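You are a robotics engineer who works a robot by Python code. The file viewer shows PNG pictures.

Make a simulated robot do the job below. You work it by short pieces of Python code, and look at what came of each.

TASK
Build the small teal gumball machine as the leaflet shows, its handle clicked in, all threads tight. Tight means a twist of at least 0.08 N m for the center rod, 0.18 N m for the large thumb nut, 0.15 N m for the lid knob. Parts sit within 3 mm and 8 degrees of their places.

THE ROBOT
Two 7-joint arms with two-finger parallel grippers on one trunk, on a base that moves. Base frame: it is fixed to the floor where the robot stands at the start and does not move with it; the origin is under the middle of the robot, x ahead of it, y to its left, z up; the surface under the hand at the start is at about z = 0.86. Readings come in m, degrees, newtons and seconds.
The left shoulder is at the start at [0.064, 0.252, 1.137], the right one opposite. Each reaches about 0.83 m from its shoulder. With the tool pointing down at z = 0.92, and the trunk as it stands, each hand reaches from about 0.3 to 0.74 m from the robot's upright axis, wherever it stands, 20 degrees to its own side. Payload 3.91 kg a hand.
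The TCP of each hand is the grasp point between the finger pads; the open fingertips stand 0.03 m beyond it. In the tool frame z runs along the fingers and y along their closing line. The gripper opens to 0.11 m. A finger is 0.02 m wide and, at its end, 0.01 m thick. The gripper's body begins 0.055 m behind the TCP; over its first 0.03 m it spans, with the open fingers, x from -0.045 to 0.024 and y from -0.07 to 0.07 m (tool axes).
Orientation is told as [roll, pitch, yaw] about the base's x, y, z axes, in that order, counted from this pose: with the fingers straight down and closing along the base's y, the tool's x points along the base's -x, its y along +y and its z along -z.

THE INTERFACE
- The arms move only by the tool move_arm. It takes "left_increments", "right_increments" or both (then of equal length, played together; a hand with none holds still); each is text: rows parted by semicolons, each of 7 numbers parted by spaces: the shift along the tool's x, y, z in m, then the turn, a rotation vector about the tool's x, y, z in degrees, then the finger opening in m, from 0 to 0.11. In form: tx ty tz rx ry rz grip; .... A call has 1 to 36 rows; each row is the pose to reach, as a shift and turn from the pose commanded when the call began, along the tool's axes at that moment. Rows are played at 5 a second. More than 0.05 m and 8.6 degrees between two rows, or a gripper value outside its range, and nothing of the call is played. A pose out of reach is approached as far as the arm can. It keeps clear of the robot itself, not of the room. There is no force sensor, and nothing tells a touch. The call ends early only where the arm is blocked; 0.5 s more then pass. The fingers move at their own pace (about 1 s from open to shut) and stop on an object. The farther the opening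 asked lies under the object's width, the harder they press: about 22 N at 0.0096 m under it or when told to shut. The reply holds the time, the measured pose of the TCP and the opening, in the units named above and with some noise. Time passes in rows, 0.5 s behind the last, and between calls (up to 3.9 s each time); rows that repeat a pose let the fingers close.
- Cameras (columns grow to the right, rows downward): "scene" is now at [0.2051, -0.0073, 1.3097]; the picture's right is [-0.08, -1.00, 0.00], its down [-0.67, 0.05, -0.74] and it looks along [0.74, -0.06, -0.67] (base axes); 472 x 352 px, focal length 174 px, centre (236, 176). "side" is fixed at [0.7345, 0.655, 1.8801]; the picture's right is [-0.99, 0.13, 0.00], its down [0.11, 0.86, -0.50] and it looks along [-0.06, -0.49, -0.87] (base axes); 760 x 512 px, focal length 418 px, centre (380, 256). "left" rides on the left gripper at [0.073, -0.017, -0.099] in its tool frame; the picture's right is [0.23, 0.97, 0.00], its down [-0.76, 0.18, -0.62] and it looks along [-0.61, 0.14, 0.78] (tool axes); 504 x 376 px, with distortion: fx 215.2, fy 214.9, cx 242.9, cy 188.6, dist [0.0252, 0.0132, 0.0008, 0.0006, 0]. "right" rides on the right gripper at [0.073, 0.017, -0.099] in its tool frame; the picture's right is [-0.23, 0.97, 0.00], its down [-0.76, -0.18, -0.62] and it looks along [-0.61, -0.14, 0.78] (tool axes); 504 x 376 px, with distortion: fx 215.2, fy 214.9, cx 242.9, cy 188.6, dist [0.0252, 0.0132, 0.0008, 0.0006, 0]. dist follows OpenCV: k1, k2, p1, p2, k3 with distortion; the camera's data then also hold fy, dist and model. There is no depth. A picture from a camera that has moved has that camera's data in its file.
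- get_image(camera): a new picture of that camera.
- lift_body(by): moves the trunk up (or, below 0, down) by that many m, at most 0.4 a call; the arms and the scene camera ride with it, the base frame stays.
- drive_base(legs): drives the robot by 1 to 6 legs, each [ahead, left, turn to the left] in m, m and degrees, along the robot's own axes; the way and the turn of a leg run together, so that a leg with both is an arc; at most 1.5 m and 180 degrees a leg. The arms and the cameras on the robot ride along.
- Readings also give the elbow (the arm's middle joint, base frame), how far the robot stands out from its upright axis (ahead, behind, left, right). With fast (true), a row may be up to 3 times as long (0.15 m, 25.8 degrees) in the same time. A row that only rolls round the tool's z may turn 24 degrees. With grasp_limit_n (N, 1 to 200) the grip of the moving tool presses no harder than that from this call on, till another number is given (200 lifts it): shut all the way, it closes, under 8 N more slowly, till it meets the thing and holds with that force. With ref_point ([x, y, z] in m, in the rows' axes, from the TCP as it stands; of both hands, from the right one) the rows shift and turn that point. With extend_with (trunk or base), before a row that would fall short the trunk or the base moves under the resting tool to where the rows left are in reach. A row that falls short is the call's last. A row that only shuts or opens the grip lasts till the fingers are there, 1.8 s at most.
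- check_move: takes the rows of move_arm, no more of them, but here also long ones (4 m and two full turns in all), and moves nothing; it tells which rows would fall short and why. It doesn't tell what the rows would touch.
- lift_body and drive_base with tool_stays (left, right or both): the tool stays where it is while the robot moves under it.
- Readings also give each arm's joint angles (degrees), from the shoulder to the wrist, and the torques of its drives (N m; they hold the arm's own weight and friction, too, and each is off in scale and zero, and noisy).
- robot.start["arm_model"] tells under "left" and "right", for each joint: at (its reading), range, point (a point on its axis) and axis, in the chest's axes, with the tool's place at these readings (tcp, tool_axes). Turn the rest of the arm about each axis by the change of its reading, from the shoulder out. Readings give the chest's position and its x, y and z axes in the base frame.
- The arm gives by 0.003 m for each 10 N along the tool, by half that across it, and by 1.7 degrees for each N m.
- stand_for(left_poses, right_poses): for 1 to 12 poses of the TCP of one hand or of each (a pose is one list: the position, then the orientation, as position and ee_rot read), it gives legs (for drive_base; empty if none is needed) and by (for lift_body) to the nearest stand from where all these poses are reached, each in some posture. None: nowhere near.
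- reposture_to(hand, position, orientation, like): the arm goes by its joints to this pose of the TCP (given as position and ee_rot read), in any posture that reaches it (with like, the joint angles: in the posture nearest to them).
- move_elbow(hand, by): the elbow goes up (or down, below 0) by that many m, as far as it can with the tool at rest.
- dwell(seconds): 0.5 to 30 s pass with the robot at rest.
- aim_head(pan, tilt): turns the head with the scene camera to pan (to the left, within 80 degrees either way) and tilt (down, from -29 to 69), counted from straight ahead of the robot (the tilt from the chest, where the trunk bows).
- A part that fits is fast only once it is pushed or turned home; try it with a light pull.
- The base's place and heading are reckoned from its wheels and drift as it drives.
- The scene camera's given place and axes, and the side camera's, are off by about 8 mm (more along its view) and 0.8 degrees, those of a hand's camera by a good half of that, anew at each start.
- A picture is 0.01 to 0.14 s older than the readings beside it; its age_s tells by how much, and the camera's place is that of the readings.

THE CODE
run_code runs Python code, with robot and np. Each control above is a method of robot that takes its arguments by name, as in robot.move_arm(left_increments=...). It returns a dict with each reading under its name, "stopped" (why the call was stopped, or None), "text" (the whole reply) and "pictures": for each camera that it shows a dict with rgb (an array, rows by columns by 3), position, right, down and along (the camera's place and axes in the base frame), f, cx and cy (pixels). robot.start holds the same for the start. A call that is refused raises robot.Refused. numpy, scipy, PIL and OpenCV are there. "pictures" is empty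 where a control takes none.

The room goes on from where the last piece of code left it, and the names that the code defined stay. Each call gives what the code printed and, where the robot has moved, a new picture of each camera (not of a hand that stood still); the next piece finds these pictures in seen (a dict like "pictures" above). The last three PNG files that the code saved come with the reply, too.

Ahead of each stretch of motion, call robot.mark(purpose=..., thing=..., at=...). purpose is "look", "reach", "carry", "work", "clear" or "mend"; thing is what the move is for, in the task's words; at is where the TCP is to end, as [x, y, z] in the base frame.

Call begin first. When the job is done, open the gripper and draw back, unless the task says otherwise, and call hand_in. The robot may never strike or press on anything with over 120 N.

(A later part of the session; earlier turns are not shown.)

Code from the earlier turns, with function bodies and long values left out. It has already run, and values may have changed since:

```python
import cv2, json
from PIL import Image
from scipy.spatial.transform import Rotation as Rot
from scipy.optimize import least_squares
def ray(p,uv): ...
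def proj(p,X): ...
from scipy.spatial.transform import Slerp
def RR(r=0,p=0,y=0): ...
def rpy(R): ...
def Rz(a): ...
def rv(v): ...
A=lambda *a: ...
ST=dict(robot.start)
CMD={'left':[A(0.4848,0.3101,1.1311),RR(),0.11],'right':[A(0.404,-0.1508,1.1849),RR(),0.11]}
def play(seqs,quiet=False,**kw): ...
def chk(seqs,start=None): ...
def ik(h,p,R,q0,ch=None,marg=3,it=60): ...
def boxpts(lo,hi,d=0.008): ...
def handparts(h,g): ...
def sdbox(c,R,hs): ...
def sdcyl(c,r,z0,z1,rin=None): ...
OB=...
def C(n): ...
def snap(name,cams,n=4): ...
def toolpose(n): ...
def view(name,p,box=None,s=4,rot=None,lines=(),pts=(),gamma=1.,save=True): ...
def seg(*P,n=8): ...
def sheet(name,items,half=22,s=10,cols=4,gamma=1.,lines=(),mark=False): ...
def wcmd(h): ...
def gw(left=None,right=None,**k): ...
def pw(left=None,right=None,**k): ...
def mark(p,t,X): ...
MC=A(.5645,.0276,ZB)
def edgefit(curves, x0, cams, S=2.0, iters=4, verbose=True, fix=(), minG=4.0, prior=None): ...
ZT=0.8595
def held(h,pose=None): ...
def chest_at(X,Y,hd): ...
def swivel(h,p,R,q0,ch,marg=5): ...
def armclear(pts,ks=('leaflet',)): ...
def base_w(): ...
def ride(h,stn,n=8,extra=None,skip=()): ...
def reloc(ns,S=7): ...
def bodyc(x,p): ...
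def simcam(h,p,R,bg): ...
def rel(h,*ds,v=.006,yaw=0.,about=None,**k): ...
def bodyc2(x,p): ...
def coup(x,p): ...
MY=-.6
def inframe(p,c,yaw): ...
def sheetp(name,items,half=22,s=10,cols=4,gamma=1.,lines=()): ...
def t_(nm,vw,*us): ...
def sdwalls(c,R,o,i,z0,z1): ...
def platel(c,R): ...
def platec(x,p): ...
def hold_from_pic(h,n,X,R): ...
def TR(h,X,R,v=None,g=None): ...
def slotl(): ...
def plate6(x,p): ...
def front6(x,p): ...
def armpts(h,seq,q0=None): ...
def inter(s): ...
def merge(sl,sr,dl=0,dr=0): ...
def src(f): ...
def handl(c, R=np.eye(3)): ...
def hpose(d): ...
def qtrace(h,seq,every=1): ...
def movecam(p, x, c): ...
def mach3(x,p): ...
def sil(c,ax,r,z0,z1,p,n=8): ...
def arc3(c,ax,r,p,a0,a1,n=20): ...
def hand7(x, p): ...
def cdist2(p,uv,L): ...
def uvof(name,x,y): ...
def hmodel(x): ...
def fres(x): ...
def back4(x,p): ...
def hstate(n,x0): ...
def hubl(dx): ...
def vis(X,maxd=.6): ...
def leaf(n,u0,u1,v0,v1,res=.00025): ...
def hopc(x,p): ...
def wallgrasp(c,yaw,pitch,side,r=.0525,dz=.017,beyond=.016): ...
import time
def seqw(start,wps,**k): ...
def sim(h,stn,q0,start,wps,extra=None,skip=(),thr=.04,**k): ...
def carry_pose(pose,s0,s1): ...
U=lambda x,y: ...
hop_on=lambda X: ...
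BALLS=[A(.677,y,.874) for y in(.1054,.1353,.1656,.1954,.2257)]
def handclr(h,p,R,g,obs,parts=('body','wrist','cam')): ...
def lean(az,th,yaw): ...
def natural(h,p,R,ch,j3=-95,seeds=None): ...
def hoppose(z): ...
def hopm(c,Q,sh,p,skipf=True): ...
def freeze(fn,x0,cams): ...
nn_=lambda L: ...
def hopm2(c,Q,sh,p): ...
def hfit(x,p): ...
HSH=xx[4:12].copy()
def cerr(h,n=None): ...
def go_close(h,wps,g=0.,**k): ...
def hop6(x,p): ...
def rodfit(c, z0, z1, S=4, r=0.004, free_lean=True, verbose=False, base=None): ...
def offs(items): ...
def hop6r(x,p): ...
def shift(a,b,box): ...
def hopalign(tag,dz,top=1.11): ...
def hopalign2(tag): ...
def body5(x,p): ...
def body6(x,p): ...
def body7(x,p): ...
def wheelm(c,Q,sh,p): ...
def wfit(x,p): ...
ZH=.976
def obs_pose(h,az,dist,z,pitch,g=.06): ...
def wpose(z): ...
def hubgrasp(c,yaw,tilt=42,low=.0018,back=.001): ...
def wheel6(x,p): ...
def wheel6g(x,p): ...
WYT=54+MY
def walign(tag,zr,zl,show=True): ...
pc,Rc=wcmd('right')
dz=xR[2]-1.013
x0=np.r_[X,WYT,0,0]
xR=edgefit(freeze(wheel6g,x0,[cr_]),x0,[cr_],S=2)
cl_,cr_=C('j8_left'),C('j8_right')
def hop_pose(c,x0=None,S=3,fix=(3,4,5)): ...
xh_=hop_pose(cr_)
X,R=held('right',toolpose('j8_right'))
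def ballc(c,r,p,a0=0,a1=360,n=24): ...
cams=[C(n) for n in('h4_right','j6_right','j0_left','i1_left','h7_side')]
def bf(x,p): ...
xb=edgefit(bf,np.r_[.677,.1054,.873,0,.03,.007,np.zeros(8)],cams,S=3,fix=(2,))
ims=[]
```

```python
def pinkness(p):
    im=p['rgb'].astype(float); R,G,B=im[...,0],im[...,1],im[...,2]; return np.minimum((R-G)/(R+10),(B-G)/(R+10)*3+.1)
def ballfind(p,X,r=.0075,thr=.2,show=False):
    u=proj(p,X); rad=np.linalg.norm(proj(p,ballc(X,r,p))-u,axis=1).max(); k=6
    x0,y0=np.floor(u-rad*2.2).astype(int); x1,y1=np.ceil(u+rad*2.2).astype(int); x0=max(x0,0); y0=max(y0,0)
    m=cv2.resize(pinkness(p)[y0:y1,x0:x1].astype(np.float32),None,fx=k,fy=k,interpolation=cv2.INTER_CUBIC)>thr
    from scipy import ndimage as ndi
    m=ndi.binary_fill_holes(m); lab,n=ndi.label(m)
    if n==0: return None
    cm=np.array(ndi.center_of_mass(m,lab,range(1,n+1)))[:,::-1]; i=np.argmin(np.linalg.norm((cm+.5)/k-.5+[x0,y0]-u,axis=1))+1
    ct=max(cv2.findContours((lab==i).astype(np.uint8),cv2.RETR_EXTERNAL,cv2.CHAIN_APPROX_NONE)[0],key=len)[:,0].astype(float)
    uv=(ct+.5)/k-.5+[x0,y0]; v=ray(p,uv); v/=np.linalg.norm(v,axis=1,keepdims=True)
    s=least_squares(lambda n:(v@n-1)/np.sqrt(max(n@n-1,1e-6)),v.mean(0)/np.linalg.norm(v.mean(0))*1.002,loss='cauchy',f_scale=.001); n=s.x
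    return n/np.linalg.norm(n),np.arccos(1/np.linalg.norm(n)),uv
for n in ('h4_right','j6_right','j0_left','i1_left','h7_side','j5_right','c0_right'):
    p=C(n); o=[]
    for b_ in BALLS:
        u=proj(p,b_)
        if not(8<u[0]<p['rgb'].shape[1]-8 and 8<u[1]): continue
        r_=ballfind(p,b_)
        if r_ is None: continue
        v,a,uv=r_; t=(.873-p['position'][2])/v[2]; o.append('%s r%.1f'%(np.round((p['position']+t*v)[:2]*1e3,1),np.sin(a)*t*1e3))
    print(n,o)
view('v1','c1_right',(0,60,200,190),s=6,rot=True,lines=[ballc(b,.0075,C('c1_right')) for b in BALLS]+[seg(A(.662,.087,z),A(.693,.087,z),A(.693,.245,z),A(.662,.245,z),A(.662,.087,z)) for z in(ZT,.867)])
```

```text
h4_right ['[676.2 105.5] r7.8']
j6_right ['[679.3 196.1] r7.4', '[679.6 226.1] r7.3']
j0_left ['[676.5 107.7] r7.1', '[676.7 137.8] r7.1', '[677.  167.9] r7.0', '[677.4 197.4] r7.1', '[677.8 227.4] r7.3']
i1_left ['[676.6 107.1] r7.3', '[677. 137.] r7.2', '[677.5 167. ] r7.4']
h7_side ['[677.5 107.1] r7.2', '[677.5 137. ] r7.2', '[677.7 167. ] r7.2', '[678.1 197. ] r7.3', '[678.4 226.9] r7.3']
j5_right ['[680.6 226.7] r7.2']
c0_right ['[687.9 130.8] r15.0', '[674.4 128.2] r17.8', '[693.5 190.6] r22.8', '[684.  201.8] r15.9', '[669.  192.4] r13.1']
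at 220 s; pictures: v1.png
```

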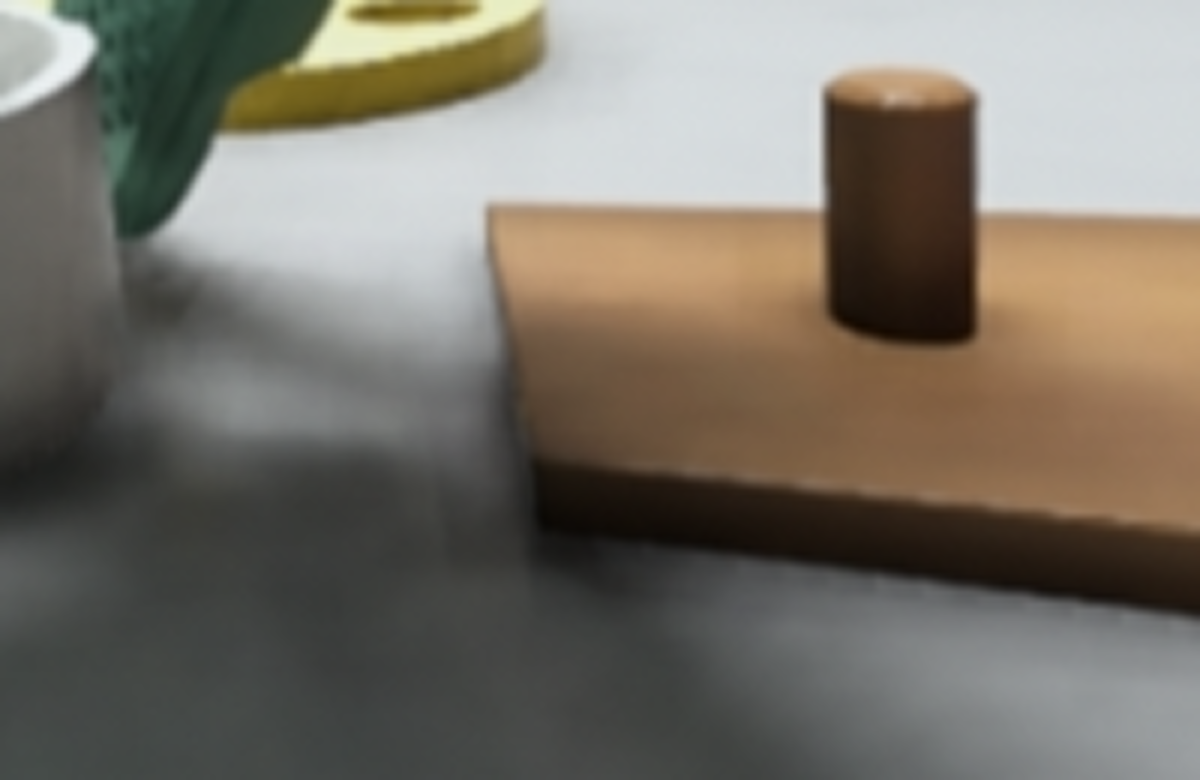

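```python
BALLS=[A(.6773+.0003*k,.1066+.03*k,.872) for k in range(5)]
p=C('c1_right'); u=proj(p,BALLS[1]); print(u)
view('v1',p,(u[0]-70,u[1]-45,u[0]+70,u[1]+35),s=10,rot=True,lines=[ballc(b,.007,p) for b in BALLS]+[seg(A(.662,.087,z),A(.693,.087,z),A(.694,.246,z),A(.663,.246,z),A(.662,.087,z)) for z in(ZT,.8665)])
p=C('i3_left'); u=proj(p,BALLS[3])
view('v2',p,(u[0]-35,u[1]-35,u[0]+35,u[1]+35),s=10,rot=True,lines=[ballc(b,.007,p) for b in BALLS]+[seg(A(.662,.087,z),A(.693,.087,z),A(.694,.246,z),A(.663,.246,z),A(.662,.087,z)) for z in(ZT,.8665)])
```

```text
[427.2508 139.5376]
at 220 s; pictures: v1.png, v2.png
```

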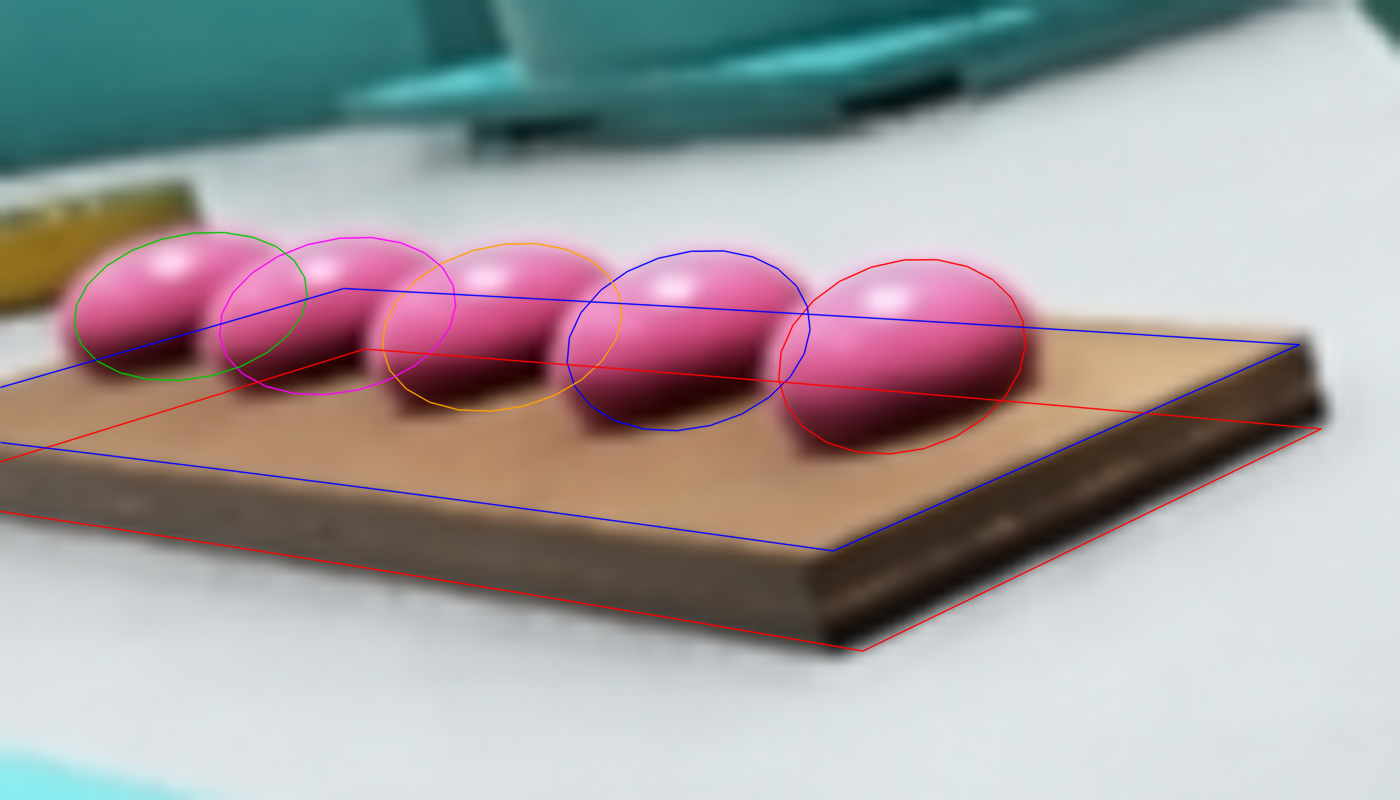

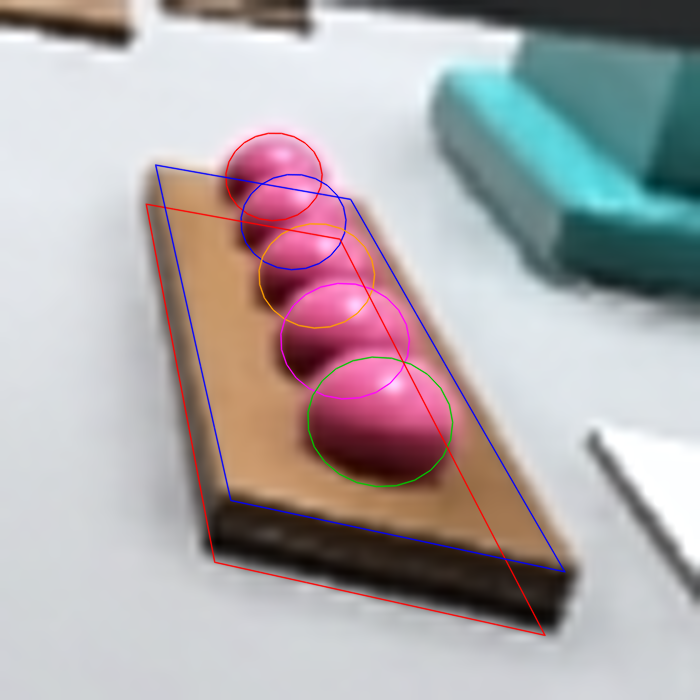

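```python
BALLS=[A(.6773+.0003*k,.1066+.03*k,.8715) for k in range(5)]
ZW=.9845
hop_on=lambda X:np.minimum.reduce([sdcyl(MC[:2],.0577,ZH,ZH+.024,.0478)(X),sdcyl(MC[:2],.0577,ZH,ZH+.034,.0546)(X),sdbox(A(MC[0],MC[1],ZH-.0025),Rz(MY),A(.0588,.0588,.0025))(X)])
OB['hopper']=hop_on; OB['wheel']=lambda X:np.minimum(sdcyl(MC[:2],.0465,ZH,ZW)(X),sdcyl(MC[:2],.011,ZH,ZW+.0116)(X))
OB['strip']=sdbox(A(.6778,.1665,.863),np.eye(3),A(.016,.08,.0035))
HA=[WYT+72*k for k in range(5)]; HOLES=[A(MC[0],MC[1],ZW)+.03*Rz(a)[:,0] for a in HA]
BT=A(-.004,0,.0265)
def ballpose(X,R): return X-R@BT,R
def placez(R): return -min((R@(A(s_*.01,0,.03)-BT))[2] for s_ in(1,-1))+.002
obsP={k:OB[k] for k in('leaflet','globe','rod','hopper')}
cand={}
for hi in range(5):
    o=[]
    for yaw in range(-110,71,10):
        for pitch in (20,25,30,35,40,45,50,55):
            R=RR(0,pitch,yaw); p,_=ballpose(HOLES[hi]+A(0,0,placez(R)),R); hp=handparts('right',.02)
            d1=handclr('right',p,R,.02,obsP); Xf=hp['finger']@R.T+p
            d2=min(OB['rod'](Xf).min(),hop_on(Xf).min(),sdcyl(MC[:2],.011,ZH,ZW+.0116)(Xf).min())
            if d1[0]>.011 and d2>.002: o.append((yaw,pitch,round(d1[0]*1e3),round(d2*1e3)))
    cand[hi]=o; print(round(HA[hi]),o)
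```

```text
53 []
125 []
197 []
269 []
341 []
at 220 s; pictures: none, as the robot has not moved
```

```python
for hi,yaw,pitch in ((4,-20,30),(4,-20,40),(0,0,40),(3,-70,35),(1,30,47),(2,-70,47)):
    R=RR(0,pitch,yaw); p,_=ballpose(HOLES[hi]+A(0,0,placez(R)),R); hp=handparts('right',.02); Xf=hp['finger']@R.T+p
    print(round(HA[hi]),yaw,pitch,round(placez(R)*1e3,1),[(k,round(handclr('right',p,R,.02,obsP,(k,))[0]*1e3),handclr('right',p,R,.02,obsP,(k,))[2]) for k in('body','wrist','cam')],'f-rod %.1f f-hop %.1f f-hub %.1f'%(OB['rod'](Xf).min()*1e3,hop_on(Xf).min()*1e3,sdcyl(MC[:2],.011,ZH,ZW+.0116)(Xf).min()*1e3))
```

```text
341 -20 30 8.0 [('body', 42, 'rod'), ('wrist', 56, 'rod'), ('cam', 0, 'rod')] f-rod 14.6 f-hop 1.9 f-hub 7.6
341 -20 40 8.5 [('body', 51, 'hopper'), ('wrist', 80, 'rod'), ('cam', 23, 'rod')] f-rod 15.4 f-hop -0.5 f-hub 9.0
53 0 40 8.5 [('body', 43, 'hopper'), ('wrist', 70, 'rod'), ('cam', 26, 'rod')] f-rod 2.4 f-hop -4.1 f-hub 0.7
269 -70 35 8.3 [('body', 48, 'rod'), ('wrist', 67, 'rod'), ('cam', 6, 'rod')] f-rod 10.6 f-hop -1.2 f-hub 4.1
125 30 47 8.8 [('body', 18, 'leaflet'), ('wrist', 41, 'leaflet'), ('cam', 29, 'rod')] f-rod 4.0 f-hop -3.0 f-hub -1.1
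197 -70 47 8.8 [('body', 27, 'hopper'), ('wrist', 68, 'rod'), ('cam', 9, 'rod')] f-rod 5.4 f-hop -3.3 f-hub -1.0
at 220 s; pictures: none, as the robot has not moved
```

```python
fp=np.r_[boxpts(A(-.01,.009,0.0),A(.01,.019,.03),.005),boxpts(A(-.01,.009,-.055),A(.01,.025,0.0),.01)]; fp=np.r_[fp,fp*A(1,-1,1)]
hp=handparts('right',.018); big=np.r_[hp['body'],hp['wrist'],hp['cam']]; print(len(fp),len(big)); big=big[::2]
hub_=sdcyl(MC[:2],.011,ZH,ZW+.0116)
t0=time.time(); cand={}
for hi in range(5):
    o=[]
    for az in range(-180,180,15):
      for th in (20,25,30,35,40,45,50):
        for yaw in range(-180,180,15):
            R=lean(az,th,yaw); X0=HOLES[hi]-.0005*Rz(HA[hi])[:,0]
            z0=-((fp-BT)@R.T)[:,2].min()+.002; p,_=ballpose(X0+A(0,0,max(z0,.008)),R)
            B=big@R.T+p; rr_=np.hypot(B[:,0]-MC[0],B[:,1]-MC[1]); 
            if (rr_[B[:,2]<1.18].min()-.004)<.011: continue
            F=fp@R.T+p; 
            if np.hypot(F[:,0]-MC[0],F[:,1]-MC[1]).min()-.004<.004: continue
            for dz in (0,.002,.004,.006,.008):
                G=F+A(0,0,dz)
                if min(hop_on(G).min(),hub_(G).min())>.002:
                    d=min(OB['leaflet'](B).min(),hop_on(B).min(),OB['globe'](B).min())
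                    if d>.02: o.append((max(z0,.008)+dz,az,th,yaw))
                    break
    cand[hi]=sorted(o); print(round(HA[hi]),len(o),round(time.time()-t0)); print('  ',[(round(z*1e3),a,t,y) for z,a,t,y in cand[hi][:25]])
    print('   azimuths:',{a:round(min(z for z,a_,t,y in o if a_==a)*1e3) for a in sorted({k[1] for k in o})})
```

```text
296 1892
53 177 2
   [(10, 75, 20, 45), (11, 90, 20, 45), (11, 105, 20, 60), (11, 75, 25, 45), (11, 90, 25, 60), (12, 105, 20, 45), (12, 120, 20, 60), (13, 105, 25, 60), (13, 120, 25, 60), (14, 15, 40, 30), (14, 105, 30, 60), (14, 15, 45, 30), (14, 0, 40, 30), (14, 105, 30, 75), (15, 90, 25, 45), (15, -15, 30, 45), (15, 120, 30, 60), (15, 0, 45, 30), (15, 45, 20, 30), (15, 0, 35, 45), (15, 0, 25, 60), (15, 15, 25, 75), (15, 105, 25, 45), (16, 30, 40, 45), (16, 15, 30, 60)]
   azimuths: {-180: 21, -75: 23, -60: 20, -45: 19, -30: 16, -15: 15, 0: 14, 15: 14, 30: 16, 45: 15, 75: 10, 90: 11, 105: 11, 120: 12, 135: 16, 150: 23, 165: 20}
125 192 4
   [(10, 150, 20, 120), (11, 165, 20, 120), (11, -180, 20, 135), (11, 165, 25, 135), (11, 150, 25, 120), (12, -180, 20, 120), (12, -165, 20, 135), (12, 165, 30, 135), (12, 135, 30, 120), (13, -180, 25, 135), (13, 150, 35, 135), (13, 165, 35, 135), (13, 150, 20, 105), (13, -165, 25, 135), (14, 165, 40, 150), (14, -180, 30, 135), (14, 165, 20, 105), (14, 165, 45, 150), (14, -180, 40, 150), (14, -180, 30, 150), (14, 150, 30, 120), (15, 135, 40, 135), (15, 165, 25, 120), (15, 150, 25, 105), (15, -165, 30, 135)]
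   azimuths: {-180: 11, -165: 12, -150: 16, -135: 19, -120: 20, -105: 23, 0: 21, 15: 20, 30: 21, 45: 16, 120: 16, 135: 12, 150: 10, 165: 11}
197 297 6
   [(10, -135, 20, -165), (11, -135, 35, -150), (11, -120, 20, -165), (11, -105, 20, -150), (11, -135, 25, -165), (12, -165, 25, -180), (12, -105, 20, -165), (12, -90, 20, -150), (12, -150, 20, -180), (12, -120, 30, -150), (12, -150, 30, -165), (13, -165, 40, -165), (13, -120, 25, -165), (13, -105, 25, -150), (13, -150, 35, -165), (13, -120, 35, -150), (13, -135, 20, -180), (13, -150, 25, -180), (13, -105, 25, -165), (13, -90, 25, -150), (14, 165, 40, -180), (14, -105, 30, -150), (14, -120, 20, -180), (14, 150, 40, -180), (14, -120, 40, -150)]
   azimuths: {-180: 16, -165: 12, -150: 12, -135: 10, -120: 11, -105: 11, -90: 12, -75: 16, -60: 19, -45: 20, -30: 23, 90: 28, 105: 19, 120: 16, 135: 15, 150: 14, 165: 14}
269 332 8
   [(10, -60, 20, -90), (11, -45, 20, -90), (11, -30, 20, -75), (11, -60, 25, -90), (12, -15, 20, -75), (12, -30, 20, -90), (12, -105, 35, -105), (12, -75, 20, -105), (12, -45, 30, -75), (13, -90, 40, -90), (13, -45, 25, -90), (13, -30, 25, -75), (13, -75, 35, -90), (13, -60, 35, -75), (13, -45, 35, -75), (13, -60, 20, -105), (13, -75, 25, -105), (13, -30, 25, -90), (13, -15, 25, -75), (14, -60, 40, -75), (14, -30, 30, -75), (14, -45, 20, -105), (14, -135, 40, -105), (14, -45, 40, -75), (14, -60, 30, -90)]
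   azimuths: {-180: 16, -165: 15, -150: 16, -135: 14, -120: 16, -105: 12, -90: 13, -75: 12, -60: 10, -45: 11, -30: 11, -15: 12, 0: 16, 15: 20, 30: 20, 135: 23, 150: 20, 165: 19}
341 283 11
   [(10, 0, 20, -30), (11, 15, 20, -30), (11, 30, 20, -15), (11, 45, 20, 0), (11, 15, 25, -15), (12, 45, 20, -15), (12, 30, 20, -30), (12, -30, 35, -30), (12, 30, 30, 0), (13, -15, 40, -15), (13, 30, 25, -15), (13, 45, 25, 0), (13, 0, 35, -15), (13, 15, 35, 0), (13, 30, 35, 0), (13, 0, 25, -30), (13, -75, 25, -15), (13, 45, 25, -15), (13, 60, 25, 0), (14, 15, 40, 0), (14, 30, 30, -15), (14, 45, 30, 0), (14, 15, 45, 0), (14, 30, 40, 0), (14, 15, 30, -15)]
   azimuths: {-150: 23, -135: 20, -120: 19, -105: 16, -90: 15, -75: 13, -60: 15, -45: 16, -30: 12, -15: 13, 0: 10, 15: 11, 30: 11, 45: 11, 60: 13, 75: 21}
at 220 s; pictures: none, as the robot has not moved
```

```python
Rp=RR(0,10,0)
def feas(h,p,R,ch,seed):
    al=swivel(h,p,R,seed,ch,marg=8)
    if not al: return None
    ok=[a for a in al if abs(a[0][2]+100)<25 and a[0][3]<134 and abs(a[0][5])<106]
    if not ok: return None
    a=min(ok,key=lambda a:abs(a[0][2]+100)); return a,armclear(a[1],('rod','leaflet'))
for stn in ((.22,.1,20),(.25,.12,15),(.22,.14,15)):
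    ch=chest_at(*stn); print('stand',stn)
    for k in (0,4):
        f=feas('right',*ballpose(BALLS[k],Rp if k==0 else lean(0,18,-15)),ch,[100,0,-100,80,-80,70,-80]); print('  ball',k,None if f is None else (np.round(f[0][0]),round(f[1]*1e3)))
    for hi in range(5):
        L=sorted((z*1e3+.06*np.degrees(Rot.from_matrix(Rp.T@lean(a,t,y)).magnitude()),z,a,t,y) for z,a,t,y in cand[hi]); out=[]
        for c_,z,a,t,y in L[:120]:
            R=lean(a,t,y); f=feas('right',*ballpose(HOLES[hi]+A(0,0,z),R),ch,[100,10,-100,100,-80,70,-80-y*.8])
            if f and f[1]>.025: out.append((round(z*1e3),a,t,y,round(f[1]*1e3),np.round(f[0][0][[3,5,6]]).astype(int).tolist()))
            if len(out)>=3: break
        print('  hole',round(HA[hi]),out)
```

```text
stand (0.22, 0.1, 20)
  ball 0 (array([  86.,   33.,  -97.,   93.,  -93.,   77., -100.]), 65)
  ball 4 (array([ 88.,  10., -98.,  63., -80.,  80., -94.]), 34)
  hole 53 [(14, 15, 40, 30, 77, [100, 95, -130]), (14, 0, 40, 30, 85, [103, 89, -134]), (14, 15, 45, 30, 83, [96, 98, -131])]
  hole 125 [(16, 135, 40, 120, 35, [132, 100, -160]), (20, 15, 45, -90, 61, [103, 93, -7]), (19, 135, 35, 105, 27, [133, 102, -148])]
  hole 197 [(23, 120, 45, -15, 34, [130, 100, -29])]
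  hole 269 [(11, -30, 20, -75, 40, [130, 75, -21]), (12, -15, 20, -75, 35, [128, 80, -19]), (11, -45, 20, -90, 44, [133, 71, -6])]
  hole 341 [(10, 0, 20, -30, 49, [119, 85, -65]), (11, 45, 20, 0, 33, [118, 94, -85]), (11, 30, 20, -15, 40, [117, 91, -74])]
stand (0.25, 0.12, 15)
  ball 0 (array([ 86.,  31., -98.,  97., -95.,  78., -99.]), 68)
  ball 4 (array([ 88.,   8., -99.,  68., -81.,  79., -92.]), 41)
  hole 53 [(14, 15, 40, 30, 79, [104, 94, -129]), (14, 0, 40, 30, 86, [107, 89, -133]), (14, 15, 45, 30, 85, [100, 97, -130])]
  hole 125 [(20, 15, 45, -90, 63, [106, 92, -6]), (21, 30, 45, -90, 37, [105, 101, 2]), (21, 15, 50, -90, 68, [103, 99, -5])]
  hole 197 [(22, 105, 45, 0, 25, [127, 101, -51]), (23, 120, 45, -15, 34, [133, 100, -26])]
  hole 269 [(11, -30, 20, -75, 40, [133, 75, -21]), (12, -15, 20, -75, 35, [130, 80, -19]), (12, -45, 30, -75, 72, [132, 66, -33])]
  hole 341 [(10, 0, 20, -30, 49, [122, 85, -64]), (11, 45, 20, 0, 33, [121, 93, -84]), (11, 30, 20, -15, 40, [120, 91, -73])]
stand (0.22, 0.14, 15)
  ball 0 (array([  86.,   33.,  -97.,   93.,  -94.,   78., -105.]), 55)
  ball 4 (array([ 88.,  10., -99.,  64., -80.,  81., -97.]), 20)
  hole 53 [(14, 15, 40, 30, 68, [99, 97, -134]), (14, 0, 40, 30, 78, [102, 92, -139]), (14, 15, 45, 30, 74, [95, 101, -136])]
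  hole 125 [(20, 15, 45, -90, 51, [102, 100, -9]), (21, 30, 45, -90, 37, [101, 104, -3]), (21, 15, 50, -90, 58, [98, 102, -10])]
  hole 197 [(23, 120, 45, -15, 36, [133, 100, -31])]
  hole 269 [(10, -60, 20, -90, 47, [134, 69, -14]), (11, -30, 20, -75, 40, [128, 78, -29]), (12, -15, 20, -75, 35, [125, 82, -27])]
  hole 341 [(10, 0, 20, -30, 49, [117, 87, -71]), (11, 45, 20, 0, 29, [117, 95, -91]), (11, 30, 20, -15, 38, [116, 93, -80])]
at 220 s; pictures: none, as the robot has not moved
```

```python
for stn in ((.22,.1,20),(.24,.11,17)):
  ch=chest_at(*stn); print('stand',stn)
  for hi in (1,2):
    out=[]
    for z,a,t,y in cand[hi]:
        R=lean(a,t,y); p,_=ballpose(HOLES[hi]+A(0,0,z),R); w_=p-R[:,2]*.192; sh=ch[0]+ch[1]@A(.02,-.252,0)
        if np.linalg.norm(w_-sh)<.29: continue
        f=feas('right',p,R,ch,[100,10,-100,100,-80,70,np.clip(-80-y*.8,-160,160)])
        if f and f[1]>.02: out.append((round(z*1e3),a,t,y,round(f[1]*1e3),np.round(f[0][0][[3,5,6]]).astype(int).tolist()))
    print('  hole',round(HA[hi]),out)
print([c for c in cand[2] if -75<=c[1]<=0])
```

```text
stand (0.22, 0.1, 20)
  hole 125 [(16, 135, 40, 120, 21, [132, 106, -161]), (19, 120, 35, 105, 21, [127, 104, -155]), (19, 135, 35, 105, 26, [133, 102, -148]), (20, 15, 45, -90, 61, [103, 93, -7]), (20, 135, 45, 120, 42, [130, 102, -159]), (21, 30, 45, -90, 37, [101, 102, 1]), (21, 0, 50, -105, 78, [103, 89, 0]), (21, 15, 50, -90, 67, [99, 96, -9]), (22, 135, 40, 105, 29, [132, 105, -146]), (22, 15, 50, -105, 67, [99, 99, 8]), (22, 30, 50, -90, 40, [97, 105, -1]), (23, 135, 45, 105, 47, [130, 101, -143]), (23, 15, 45, -105, 62, [103, 93, 8]), (24, 15, 45, -135, 62, [103, 96, 40]), (24, 0, 50, -120, 79, [103, 89, 15]), (25, 15, 40, -135, 56, [106, 91, 40]), (25, 15, 50, -135, 68, [99, 99, 38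]), (27, 15, 45, -120, 63, [103, 93, 23]), (27, 30, 45, -105, 40, [101, 102, 16]), (28, 15, 40, -120, 56, [107, 91, 25]), (28, 30, 40, -105, 41, [105, 99, 18]), (28, 15, 50, -120, 68, [99, 99, 24]), (28, 30, 50, -105, 42, [97, 105, 14])]
  hole 197 [(22, 105, 45, 0, 23, [124, 102, -53]), (22, 120, 45, -180, 21, [129, 106, 136]), (23, 120, 45, -15, 34, [130, 100, -29]), (23, -60, 50, -165, 103, [132, 47, 36]), (25, 120, 50, -180, 39, [127, 102, 136]), (25, 120, 50, -165, 39, [127, 102, 121]), (26, 120, 40, 0, 22, [132, 104, -44]), (26, 120, 50, -15, 37, [128, 103, -28]), (27, 120, 40, 15, 22, [133, 104, -59]), (27, 105, 45, -30, 28, [124, 101, -24]), (27, -60, 50, -135, 102, [132, 48, 7]), (28, 120, 45, -30, 37, [130, 100, -14]), (29, 120, 50, -30, 38, [128, 103, -13]), (29, 120, 45, 0, 38, [130, 100, -44])]
stand (0.24, 0.11, 17)
  hole 125 [(16, 135, 40, 120, 21, [133, 106, -159]), (19, 120, 35, 105, 21, [129, 104, -153]), (20, 15, 45, -90, 63, [105, 92, -6]), (20, 135, 45, 120, 43, [132, 102, -157]), (21, 30, 45, -90, 37, [103, 101, 2]), (21, 0, 50, -105, 80, [105, 88, 1]), (21, 15, 50, -90, 69, [101, 95, -8]), (22, 135, 40, 105, 29, [134, 105, -144]), (22, 15, 50, -105, 69, [101, 98, 9]), (22, 30, 50, -90, 40, [99, 104, 1]), (23, 135, 45, 105, 48, [132, 101, -142]), (23, 15, 45, -105, 64, [105, 92, 9]), (24, 15, 45, -135, 64, [105, 96, 41]), (24, 0, 50, -120, 80, [105, 89, 16]), (25, 15, 40, -135, 57, [109, 90, 41]), (25, 15, 50, -135, 70, [101, 98, 39]), (27, 15, 45, -120, 65, [105, 93, 24]), (27, 30, 45, -105, 40, [103, 101, 17]), (28, 15, 40, -120, 57, [109, 90, 26]), (28, 30, 40, -105, 41, [107, 99, 19]), (28, 15, 50, -120, 70, [101, 99, 25]), (28, 30, 50, -105, 42, [100, 104, 16])]
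  hole 197 [(22, 105, 45, 0, 24, [125, 101, -51]), (22, 120, 45, -180, 21, [131, 106, 137]), (23, 120, 45, -15, 34, [131, 100, -27]), (23, -60, 50, -165, 103, [133, 48, 36]), (25, 120, 50, -180, 39, [129, 102, 138]), (25, 120, 50, -165, 39, [129, 102, 123]), (26, 120, 40, 0, 21, [134, 104, -42]), (26, 120, 50, -15, 37, [129, 102, -26]), (27, 105, 45, -30, 29, [125, 101, -22]), (27, -60, 50, -135, 102, [134, 48, 7]), (28, 120, 45, -30, 37, [131, 100, -12]), (29, 120, 50, -30, 39, [129, 102, -11]), (29, 120, 45, 0, 38, [132, 100, -42])]
[(np.float64(0.016284360759533722), -75, 35, -150), (np.float64(0.0174761675102553), -75, 40, -150), (np.float64(0.018807092912997717), -60, 40, 45), (np.float64(0.019757406404024166), -75, 40, 45), (np.float64(0.020014292896596154), -60, 45, 45), (np.float64(0.020014292896596154), -45, 45, 60), (np.float64(0.0205501912814584), -75, 45, -150), (np.float64(0.021084393233924047), -45, 50, 60), (np.float64(0.021393896904493045), -75, 25, -135), (np.float64(0.021471980803931198), -75, 35, 30), (np.float64(0.02202566499701554), -75, 35, -135), (np.float64(0.022216932750945564), -60, 50, 60), (np.float64(0.022758330249197704), -75, 30, -135), (np.float64(0.02305969748067884), -75, 45, 45), (np.float64(0.023059697480678848), -60, 45, 60), (np.float64(0.02308439323392405), -60, 50, -165), (np.float64(0.02308439323392405), -30, 50, 75), (np.float64(0.023152754978469654), -75, 50, -135), (np.float64(0.023186255965278006), -75, 40, -135), (np.float64(0.02421693275094556), -45, 50, 75), (np.float64(0.02423127035593265), -75, 45, -135), (np.float64(0.02480460105316347), -75, 50, -165), (np.float64(0.025084393233924047), -60, 50, 45), (np.float64(0.025498258103730874), -75, 50, -150), (np.float64(0.026014292896596153), -75, 45, -180), (np.float64(0.026125038907753046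), -45, 50, 90), (np.float64(0.026376017131825545), -60, 50, 105), (np.float64(0.026550191281458406), -60, 45, -135), (np.float64(0.026807092912997717), -75, 40, 30), (np.float64(0.026974873734152915), -75, 45, 60), (np.float64(0.026974873734152915), -45, 45, 90), (np.float64(0.027498258103730876), -60, 50, -135), (np.float64(0.02768029831409386), -60, 40, 75), (np.float64(0.027680298314093868), -75, 40, 60), (np.float64(0.028125038907753044), -60, 50, 75), (np.float64(0.02812503890775305), -75, 50, 60), (np.float64(0.028216932750945563), -75, 50, 45), (np.float64(0.028974873734152917), -60, 45, 75), (np.float64(0.029084393233924047), -75, 50, -180)]
at 220 s; pictures: none, as the robot has not moved
```

```python
SB=(.24,.11,17)
PL={4:(.011,0,20,-30),0:(.0145,10,40,30),3:(.012,-45,28,-78),1:(.0205,15,45,-90),2:(.0205,-45,45,60)}
ch=chest_at(*SB)
for sd in (-165,-150,165):
    z,a,t,y=PL[2]; R=lean(a,t,y); q,e,pts=ik('right',*ballpose(HOLES[2]+A(0,0,z),R),[90,30,-100,120,-100,60,sd],ch); print(np.round(q),round(e*1e3,1),np.round(pts[3],2))
    al=swivel('right',*ballpose(HOLES[2]+A(0,0,z),R),q,ch); print([np.round(k[0][[2,3,4,5,6]]).astype(int).tolist() for k in al[::3]])
allp=np.r_[fp,big[::2]]
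obsC=[OB[k] for k in('leaflet','leafstand','globe','rod','hopper','mbody','wall')]
def pathclr(s,skipend=0):
    X=np.concatenate([allp@R.T+p for p,R,g in s]); return min(f(X).min() for f in obsC)
PICK=[Rp,Rp,Rp,RR(0,13,0),lean(0,18,-15)]
def route(k,hi,trials=60,seed=0):
    rng=np.random.default_rng(seed); z,a,t,y=PL[hi]; R1=lean(a,t,y); R0=PICK[k]
    s0=ballpose(BALLS[k]+A(0,0,.03),R0)+(.018,); e=ballpose(A(HOLES[hi][0],HOLES[hi][1],1.028),R1)+(.018,)
    sl_=Slerp([0,1],Rot.from_matrix([R0,R1])); best=None
    def ev(v):
        wp=[ballpose(v[:3],sl_(np.clip(v[3],0,1)).as_matrix())+(.018,),ballpose(v[4:7],sl_(np.clip(v[7],0,1)).as_matrix())+(.018,),e]
        s=seqw(s0,wp,v=.02,w=4); s=s[:-2]; L=sum(np.linalg.norm(a_[0]-b_[0]) for a_,b_ in zip(s[1:],s[:-1])); d=pathclr(s[::1]); return min(d,.016)-.02*L-.00005*len(s),d,wp
    v=np.r_[BALLS[k]+A(0,-.005,.13),.15,(HOLES[hi]+A(0,0,.06))*.6+.4*(BALLS[k]+A(0,0,.17)),.8]
    if hi in(2,3): v[4:7]=A(.6,-.04,1.045)
    best=ev(v)+(v,)
    for i in range(trials):
        w=best[3]+rng.normal(size=8)*A(.012,.012,.012,.1,.012,.012,.008,.1)*(1.2-i/trials); r=ev(w)
        if r[0]>best[0]: best=r+(w,)
    return best
t0=time.time(); ORDER=[2,3,4,1,0]; ROUTE={}
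for k,hi in enumerate(ORDER):
    b=route(k,hi); ROUTE[k]=b; print(k,round(HA[hi]),'clr',round(b[1]*1e3),np.round(b[3],3),round(time.time()-t0))
```

```text
[  42.   63.  -40.  130.  -71.   80. -169.] 0.2 [ 0.52 -0.37  1.11]
[[-30, 130, -74, 87, -167], [-14, 130, -80, 103, -163]]
[  42.   63.  -40.  130.  -71.   80. -169.] 0.2 [ 0.52 -0.37  1.11]
[[-30, 130, -74, 87, -167], [-14, 130, -80, 103, -163]]
[ 127.   64. -138.  130.  -46.   47.  169.] 0.2 [ 0.57 -0.36  1.3 ]
[[-142, 130, -44, 46, 167]]
0 197 clr 16 [ 0.682  0.109  1.012  0.2    0.578 -0.029  1.063  1.04 ] 2
1 269 clr 16 [ 0.694  0.13   1.001  0.197  0.611 -0.01   1.046  0.755] 4
2 341 clr 16 [0.705 0.144 0.987 0.292 0.643 0.069 1.055 1.278] 5
3 125 clr 16 [0.695 0.194 0.935 0.184 0.57  0.071 1.056 0.995] 7
4 53 clr 16 [0.684 0.202 0.952 0.493 0.618 0.11  1.046 0.725] 8
at 220 s; pictures: none, as the robot has not moved
```

```python
def zmin_for(hi,R,fc=.002):
    X0=HOLES[hi]-.0005*Rz(HA[hi])[:,0]; z0=max(-((fp-BT)@R.T)[:,2].min()+.002,.008); p,_=ballpose(X0+A(0,0,z0),R)
    B=big@R.T+p; rr_=np.hypot(B[:,0]-MC[0],B[:,1]-MC[1])
    if rr_[B[:,2]<1.18].min()-.004<.011: return None
    F=fp@R.T+p
    if np.hypot(F[:,0]-MC[0],F[:,1]-MC[1]).min()-.004<.004: return None
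    for dz in np.arange(0,.016,.001):
        G=F+A(0,0,dz)
        if min(hop_on(G).min(),hub_(G).min())>fc: return z0+dz
SB=(.23,.11,18); ch=chest_at(*SB); sh=ch[0]+ch[1]@A(.02,-.252,0); out=[]
for a in range(-75,-24,5):
  for t in range(36,56,3):
    for y in list(range(-180,-100,5))+list(range(20,60,5)):
        R=lean(a,t,y); w_=HOLES[2]-R@BT-R[:,2]*.192+A(0,0,.02)
        if np.linalg.norm(w_-sh)<.295: continue
        z=zmin_for(2,R)
        if z is not None: out.append((round(z*1e3,1),a,t,y))
out.sort(); n=0
for z,a,t,y in out[:150]:
    R=lean(a,t,y); f=feas('right',*ballpose(HOLES[2]+A(0,0,z/1e3),R),ch,[100,40,-100,125,-70,60,30 if y<0 else -150])
    if f: print(z,a,t,y,np.round(f[0][0])); n+=1
    if n>8: break
```

```text
18.7 -50 42 50 [  74.   73.  -77.  132.  -67.   63. -164.]
19.0 -60 51 -150 [  90.   78. -100.  132.  -57.   48.   18.]
19.3 -60 51 -145 [ 89.  78. -99. 132. -57.  48.  13.]
19.4 -55 45 45 [  74.   76.  -79.  133.  -66.   57. -164.]
19.4 -50 54 -140 [ 88.  74. -98. 125. -49.  56.   7.]
19.9 -60 51 -155 [  90.   78. -100.  132.  -56.   48.   23.]
19.9 -55 51 -150 [ 90.  76. -99. 129. -54.  52.  19.]
20.4 -50 54 -145 [ 88.  74. -98. 125. -49.  56.  12.]
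20.4 -45 54 -140 [ 89.  71. -98. 123. -48.  60.   9.]
at 220 s; pictures: none, as the robot has not moved
```

```python
PL[2]=(None,-55,52,-146)
for hi in PL:
    z=zmin_for(hi,lean(*PL[hi][1:])); print(hi,z); PL[hi]=((z or .021)+.0005,)+PL[hi][1:]
for k,hi in enumerate(ORDER):
    b=route(k,hi,120); ROUTE[k]=b; print(k,round(HA[hi]),'clr',round(b[1]*1e3),np.round(b[3],3))
travR=(A(.73,-.02,1.10),Rp,.02); tR=carry_pose(travR,SB,(base_w()[0][0],base_w()[0][1],base_w()[1])); print(tR[0],rpy(tR[1]))
pc,Rc=wcmd('right')
wr=[(pc-Rc[:,2]*.02+A(0,0,.04),Rc,.032,.025),(A(.56,-.14,1.11),RR(0,-25,20),.03),tR]
q,e=sim('right',(base_w()[0][0],base_w()[0][1],base_w()[1]),ST['right_joint angles'],(pc,Rc,.032),wr,thr=.02)
e=travR
for k,hi in enumerate(ORDER):
    hov=ballpose(BALLS[k]+A(0,0,.03),PICK[k])+(.02,); dn=ballpose(BALLS[k],PICK[k])+(.02,)
    R1=lean(*PL[hi][1:]); pl_=ballpose(HOLES[hi]+A(0,0,PL[hi][0]),R1)+(.018,)
    back=[] if k==0 else [prev[2],prev[1],prev[0]]
    q,e=sim('right',SB,q,e,back+[hov,dn],skip=('table','strip','wheel'),thr=.025,v=.03)
    q,e=sim('right',SB,q,e,[hov]+ROUTE[k][2]+[pl_],skip=('table','strip','wheel'),thr=.025,v=.03); prev=ROUTE[k][2]
```

```text
4 0.010315304330700674
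0 0.012482372089712875
3 0.012310866707712836
1 0.020014292896596148
2 0.02031727671821483
0 197 clr 16 [ 0.69   0.066  1.001 -0.162  0.543 -0.038  1.094  0.866]
1 269 clr 16 [ 0.674  0.094  1.005  0.251  0.597 -0.009  1.058  0.878]
2 341 clr 16 [0.679 0.152 0.933 0.301 0.641 0.033 1.053 1.403]
3 125 clr 17 [0.663 0.162 0.943 0.505 0.576 0.07  1.059 0.936]
4 53 clr 16 [0.659 0.185 0.932 0.66  0.601 0.088 1.041 0.86 ]
[ 0.6429 -0.3469  1.1   ] [ -0.     10.    -17.359]
right 16 rows; near: {'finger-wheel': (2, 0), 'finger-rod': (9, 0), 'finger-hopper': (14, 0), 'body-rod': (15, 0)} q [  99.   52.  -80.  101.  -80.  102. -111.]
     elbow [ 0.45 -0.57  1.24]
right 11 rows; near: {'cam-hopper': (24, 10)} q [  82.   33.  -91.   94.  -97.   82. -100.]
     elbow [ 0.64 -0.19  1.15]
right 29 rows; near: {'finger-hopper': (3, 28), 'body-rod': (6, 28), 'finger-rod': (12, 28), 'body-hopper': (24, 28)} q [ 83.  76. -91. 129. -54.  53.  15.]
     elbow [ 0.52 -0.39  1.21]
right 29 rows; near: {'body-rod': (6, 0), 'finger-hopper': (8, 0), 'finger-rod': (12, 0)} q [  81.   28.  -90.   90.  -98.   83. -100.]
     elbow [ 0.64 -0.16  1.14]
right 17 rows; near: {'finger-hopper': (4, 16), 'finger-rod': (9, 15), 'cam-rod': (14, 15), 'cam-leaflet': (18, 3)} q [ 82.  69. -80. 131. -76.  73. -26.]
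     elbow [ 0.55 -0.37  1.2 ]
right 17 rows; near: {'finger-hopper': (6, 0), 'finger-rod': (9, 0), 'cam-leaflet': (9, 12), 'cam-rod': (14, 0), 'finger-leafstand': (16, 16)} q [ 81.  23. -89.  85. -98.  83. -99.]
     elbow [ 0.64 -0.13  1.14]
right 13 rows; near: {'cam-leaflet': (4, 4), 'finger-hopper': (5, 12), 'finger-rod': (9, 11), 'cam-rod': (18, 11), 'body-rod': (20, 11), 'finger-mbody': (20, 12), 'finger-leafstand': (21, 0)} q [ 87.  51. -81. 120. -79.  94. -63.]
     elbow [ 0.61 -0.28  1.19]
right 14 rows; near: {'cam-leaflet': (5, 8), 'finger-hopper': (7, 0), 'finger-rod': (9, 0), 'finger-leafstand': (17, 13), 'cam-rod': (18, 0), 'body-rod': (20, 0), 'finger-mbody': (23, 7)} q [  81.   17.  -88.   77.  -95.   85. -102.]
     elbow [ 0.64 -0.1   1.13]
right 19 rows; near: {'finger-hopper': (2, 18), 'body-rod': (13, 18), 'finger-rod': (15, 18), 'cam-leaflet': (20, 15), 'finger-mbody': (21, 18), 'finger-leafstand': (21, 0), 'cam-leafstand': (23, 3)} q [ 86.  37. -86. 104. -60. 103.  -1.]
     elbow [ 0.64 -0.21  1.17]
right 17 rows; near: {'finger-hopper': (6, 0), 'body-rod': (13, 0), 'finger-leafstand': (14, 16), 'finger-rod': (15, 0), 'cam-leaflet': (20, 2), 'cam-leafstand': (22, 15)} q [ 80.  10. -85.  65. -92.  88. -93.]
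     elbow [ 0.63 -0.06  1.13]
right 16 rows; near: {'finger-hopper': (1, 15), 'finger-rod': (7, 14), 'cam-rod': (10, 14), 'cam-leaflet': (15, 8), 'body-leaflet': (20, 11), 'finger-leafstand': (20, 0), 'cam-leafstand': (22, 0)} q [  78.   38.  -74.  102.  -68.  108. -123.]
     elbow [ 0.63 -0.22  1.15]
at 220 s; pictures: none, as the robot has not moved
```

```python
edges_=np.concatenate([seg(A(x,-.07,z),A(x,.07,z),n=36) for x in(-.045,.024) for z in(-.055,-.085)]+[seg(A(-.045,y,z),A(.024,y,z),n=20) for y in(-.07,.07) for z in(-.055,-.085)])
big=np.r_[hp['body'],hp['wrist'][::2],hp['cam'],edges_]; allp=np.r_[fp,big[::3],hp['cam'],edges_[::2]]; print(len(allp))
out=[]
for a in range(-70,-34,5):
  for t in range(45,58,2):
    for y in range(-170,-120,5):
        R=lean(a,t,y); w_=HOLES[2]-R@BT-R[:,2]*.192+A(0,0,.02)
        if np.linalg.norm(w_-sh)<.295: continue
        z=zmin_for(2,R)
        if z is not None: out.append((round(z*1e3,1),a,t,y))
print(sorted(out)[:8])
for hi in PL: print(hi,zmin_for(hi,lean(*PL[hi][1:])))
```

```text
1349
[(np.float64(19.6), -50, 55, -140), (np.float64(19.8), -50, 57, -140), (np.float64(20.2), -55, 53, -150), (np.float64(20.3), -65, 51, -150), (np.float64(20.8), -45, 57, -140), (np.float64(21.0), -55, 53, -155), (np.float64(21.2), -60, 53, -155), (np.float64(21.3), -60, 53, -150)]
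4 0.010315304330700674
0 0.012482372089712875
3 0.012310866707712836
1 None
2 None
at 220 s; pictures: none, as the robot has not moved
```

```python
PL[2]=(.0205,-50,55,-140)
out=[]
for a in range(0,26,5):
  for t in range(44,54,2):
    for y in range(-105,-70,5):
        z=zmin_for(1,lean(a,t,y))
        if z is not None: out.append((round(z*1e3,1),a,t,y))
print(sorted(out)[:8]); z,a,t,y=sorted(o for o in out if o[1]<=15)[0]; PL[1]=(z/1e3+.0007,a,t,y); PL[0]=(.0145,)+PL[0][1:]
PICK=[Rp,Rp,RR(0,14,0),RR(0,16,0),lean(0,20,-10)]
for k in range(5): print(k,handclr('right',*ballpose(BALLS[k],PICK[k]),.02,{n:OB[n] for n in('leaflet','leafstand','globe','hopper','mbody')}))
def pathclr(s,skipend=0):
    X=np.concatenate([allp@R.T+p for p,R,g in s]); return min(min(f(X).min() for f in obsC),OB['leaflet'](X).min()-.005,OB['globe'](X).min()-.003)
t0=time.time()
for k,hi in enumerate(ORDER):
    b=route(k,hi,150); ROUTE[k]=b; print(k,round(HA[hi]),'clr',round(b[1]*1e3),np.round(b[3],3),round(time.time()-t0))
q,e=sim('right',(base_w()[0][0],base_w()[0][1],base_w()[1]),ST['right_joint angles'],(pc,Rc,.032),wr,thr=.02)
e=travR
for k,hi in enumerate(ORDER):
    hov=ballpose(BALLS[k]+A(0,0,.03),PICK[k])+(.02,); dn=ballpose(BALLS[k],PICK[k])+(.02,)
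    R1=lean(*PL[hi][1:]); pl_=ballpose(HOLES[hi]+A(0,0,PL[hi][0]),R1)+(.018,)
    back=[] if k==0 else [prev[2],prev[1],ROUTE[k][2][0]]
    q,e=sim('right',SB,q,e,back+[hov,dn],skip=('table','strip','wheel'),thr=.02,v=.03)
    q,e=sim('right',SB,q,e,[hov]+ROUTE[k][2]+[pl_],skip=('table','strip','wheel'),thr=.02,v=.03); prev=ROUTE[k][2]
```

```text
[(np.float64(21.1), 25, 46, -90), (np.float64(21.5), 20, 48, -95), (np.float64(21.5), 25, 48, -90), (np.float64(21.8), 20, 48, -100), (np.float64(21.8), 25, 48, -95), (np.float64(22.0), 15, 50, -100), (np.float64(22.0), 20, 50, -95), (np.float64(22.0), 25, 50, -90)]
0 (np.float64(0.02463701724857577), 'cam', 'hopper')
1 (np.float64(0.03131400656774397), 'body', 'globe')
2 (np.float64(0.02656499626389615), 'body', 'globe')
3 (np.float64(0.03311749756917849), 'body', 'globe')
4 (np.float64(0.027805776166781326), 'cam', 'leafstand')
0 197 clr 16 [ 0.689  0.049  1.017 -0.127  0.548 -0.024  1.066  0.924] 11
1 269 clr 18 [ 0.676  0.069  1.023  0.41   0.589 -0.008  1.043  0.916] 17
2 341 clr 16 [0.689 0.142 0.969 0.717 0.629 0.033 1.041 1.225] 21
3 125 clr 16 [0.65  0.187 0.943 0.289 0.578 0.071 1.057 0.918] 28
4 53 clr 18 [0.681 0.188 0.946 0.333 0.603 0.067 1.047 1.041] 31
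right 16 rows; near: {'finger-wheel': (2, 0), 'finger-rod': (9, 0), 'finger-hopper': (14, 0), 'body-rod': (15, 0)} q [  99.   52.  -80.  101.  -80.  102. -111.]
     elbow [ 0.45 -0.57  1.24]
right 11 rows; near: {} q [  82.   33.  -91.   94.  -97.   82. -100.]
     elbow [ 0.64 -0.19  1.15]
right 29 rows; near: {'finger-hopper': (3, 28), 'body-rod': (8, 28), 'finger-rod': (11, 28), 'body-hopper': (20, 28)} q [ 82.  74. -92. 125. -49.  57.   7.]
     elbow [ 0.53 -0.39  1.21]
right 25 rows; near: {'finger-rod': (7, 8), 'finger-hopper': (8, 0), 'body-rod': (9, 0)} q [ 83.  28. -93.  90. -96.  81. -99.]
     elbow [ 0.64 -0.16  1.15]
right 16 rows; near: {'finger-hopper': (4, 15), 'finger-rod': (9, 14), 'cam-rod': (14, 14)} q [ 86.  69. -84. 131. -76.  72. -27.]
     elbow [ 0.55 -0.37  1.21]
right 16 rows; near: {'finger-hopper': (1, 5), 'finger-rod': (9, 0), 'cam-rod': (14, 0), 'finger-leafstand': (17, 15)} q [  83.   22.  -91.   82.  -92.   82. -103.]
     elbow [ 0.64 -0.12  1.15]
right 14 rows; near: {'finger-hopper': (5, 13), 'finger-rod': (9, 12), 'cam-rod': (18, 12), 'cam-leaflet': (18, 6)} q [ 90.  51. -85. 120. -78.  91. -63.]
     elbow [ 0.61 -0.28  1.2 ]
right 17 rows; near: {'cam-leaflet': (-2, 7), 'finger-hopper': (7, 0), 'finger-rod': (9, 0), 'finger-leafstand': (17, 16), 'cam-rod': (18, 0)} q [  83.   16.  -91.   74.  -89.   83. -105.]
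     elbow [ 0.64 -0.09  1.14]
right 20 rows; near: {'finger-hopper': (2, 19), 'finger-rod': (13, 19), 'body-rod': (17, 19), 'cam-leaflet': (19, 7)} q [ 92.  36. -95. 100. -53. 100.   4.]
     elbow [ 0.65 -0.2   1.2 ]
right 22 rows; near: {'finger-hopper': (7, 0), 'finger-rod': (13, 0), 'finger-leafstand': (16, 21), 'body-rod': (18, 0)} q [  81.    9.  -87.   63.  -88.   87. -100.]
     elbow [ 0.63 -0.05  1.13]
right 13 rows; near: {'finger-hopper': (2, 12), 'finger-rod': (7, 12), 'cam-rod': (10, 12)} q [  81.   39.  -76.  102.  -67.  106. -124.]
     elbow [ 0.63 -0.22  1.16]
at 220 s; pictures: none, as the robot has not moved
```

```python
def release_go(h,g,wps,**k):
    a=(CMD[h][0],CMD[h][1]); st=dict(CMD); st[h]=list(a+(g,)); s=pw(**{h:wps},start=st,**k); s[h]=[a+(g,)]+s[h]; return s
s=release_go('right',.032,wr); inter(s); c=chk(s); assert 'every row' in c,c
mark('clear','yellow wheel',tR[0])
play(s)
snap('k0',['left','scene'],n=6); cl_=C('k0_left')
xh_=hop_pose(cl_); x0=np.r_[xh_[:2],ZW,WYT,0,0]
wf=lambda x,p:[l if i not in(0,1) else None for i,l in enumerate(wheel6(x,p))]
xw_=edgefit(freeze(wf,x0,[cl_]),x0,[cl_],S=2,fix=(2,4,5))
view('v1',cl_,(170,0,300,110),s=8,rot=True,lines=nn_(wf(xw_,cl_)))
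ride('left',SB); ride('right',SB)
```

```text
arm gap mm [168, 164, 156, 148, 150, 166, 188, 214, 242, 269, 298, 324, 351, 381, 383, 383, 383]
right pos [ 0.6442 -0.351   1.0994] rot [-0.4, 10.1, -17.6] grip 0.0206 | err mm [-1.5 -2.9 -0.6] deg [-0.35  0.21 -0.13]
   q [98.3, 52.2, -79.1, 100.9, -80.6, 103.0, -111.6] tau [14.94, -0.83, 8.38, 0.67, 0.05, -0.11, 0.07] elbow [0.4545, -0.5694, 1.2395]
   t 224.6 base [0.2075, -0.0745, 0.6] chest [0.2044, -0.0754, 1.2497] trunk [-0.499, 0.016]
[ 0.5634  0.0271  0.977  -0.6     0.      0.    ] n 112 med 0.07
[ 0.5644  0.025   0.9845 53.893   0.      0.    ] n 125 med 0.09
left 8 rows; near: {} q [126.  76. -91. 121. 130. -71. -34.]
right 8 rows; near: {} q [  98.   52.  -79.  101.  -81.  103. -112.]
at 225 s; pictures: scene, right, side, v1.png
```

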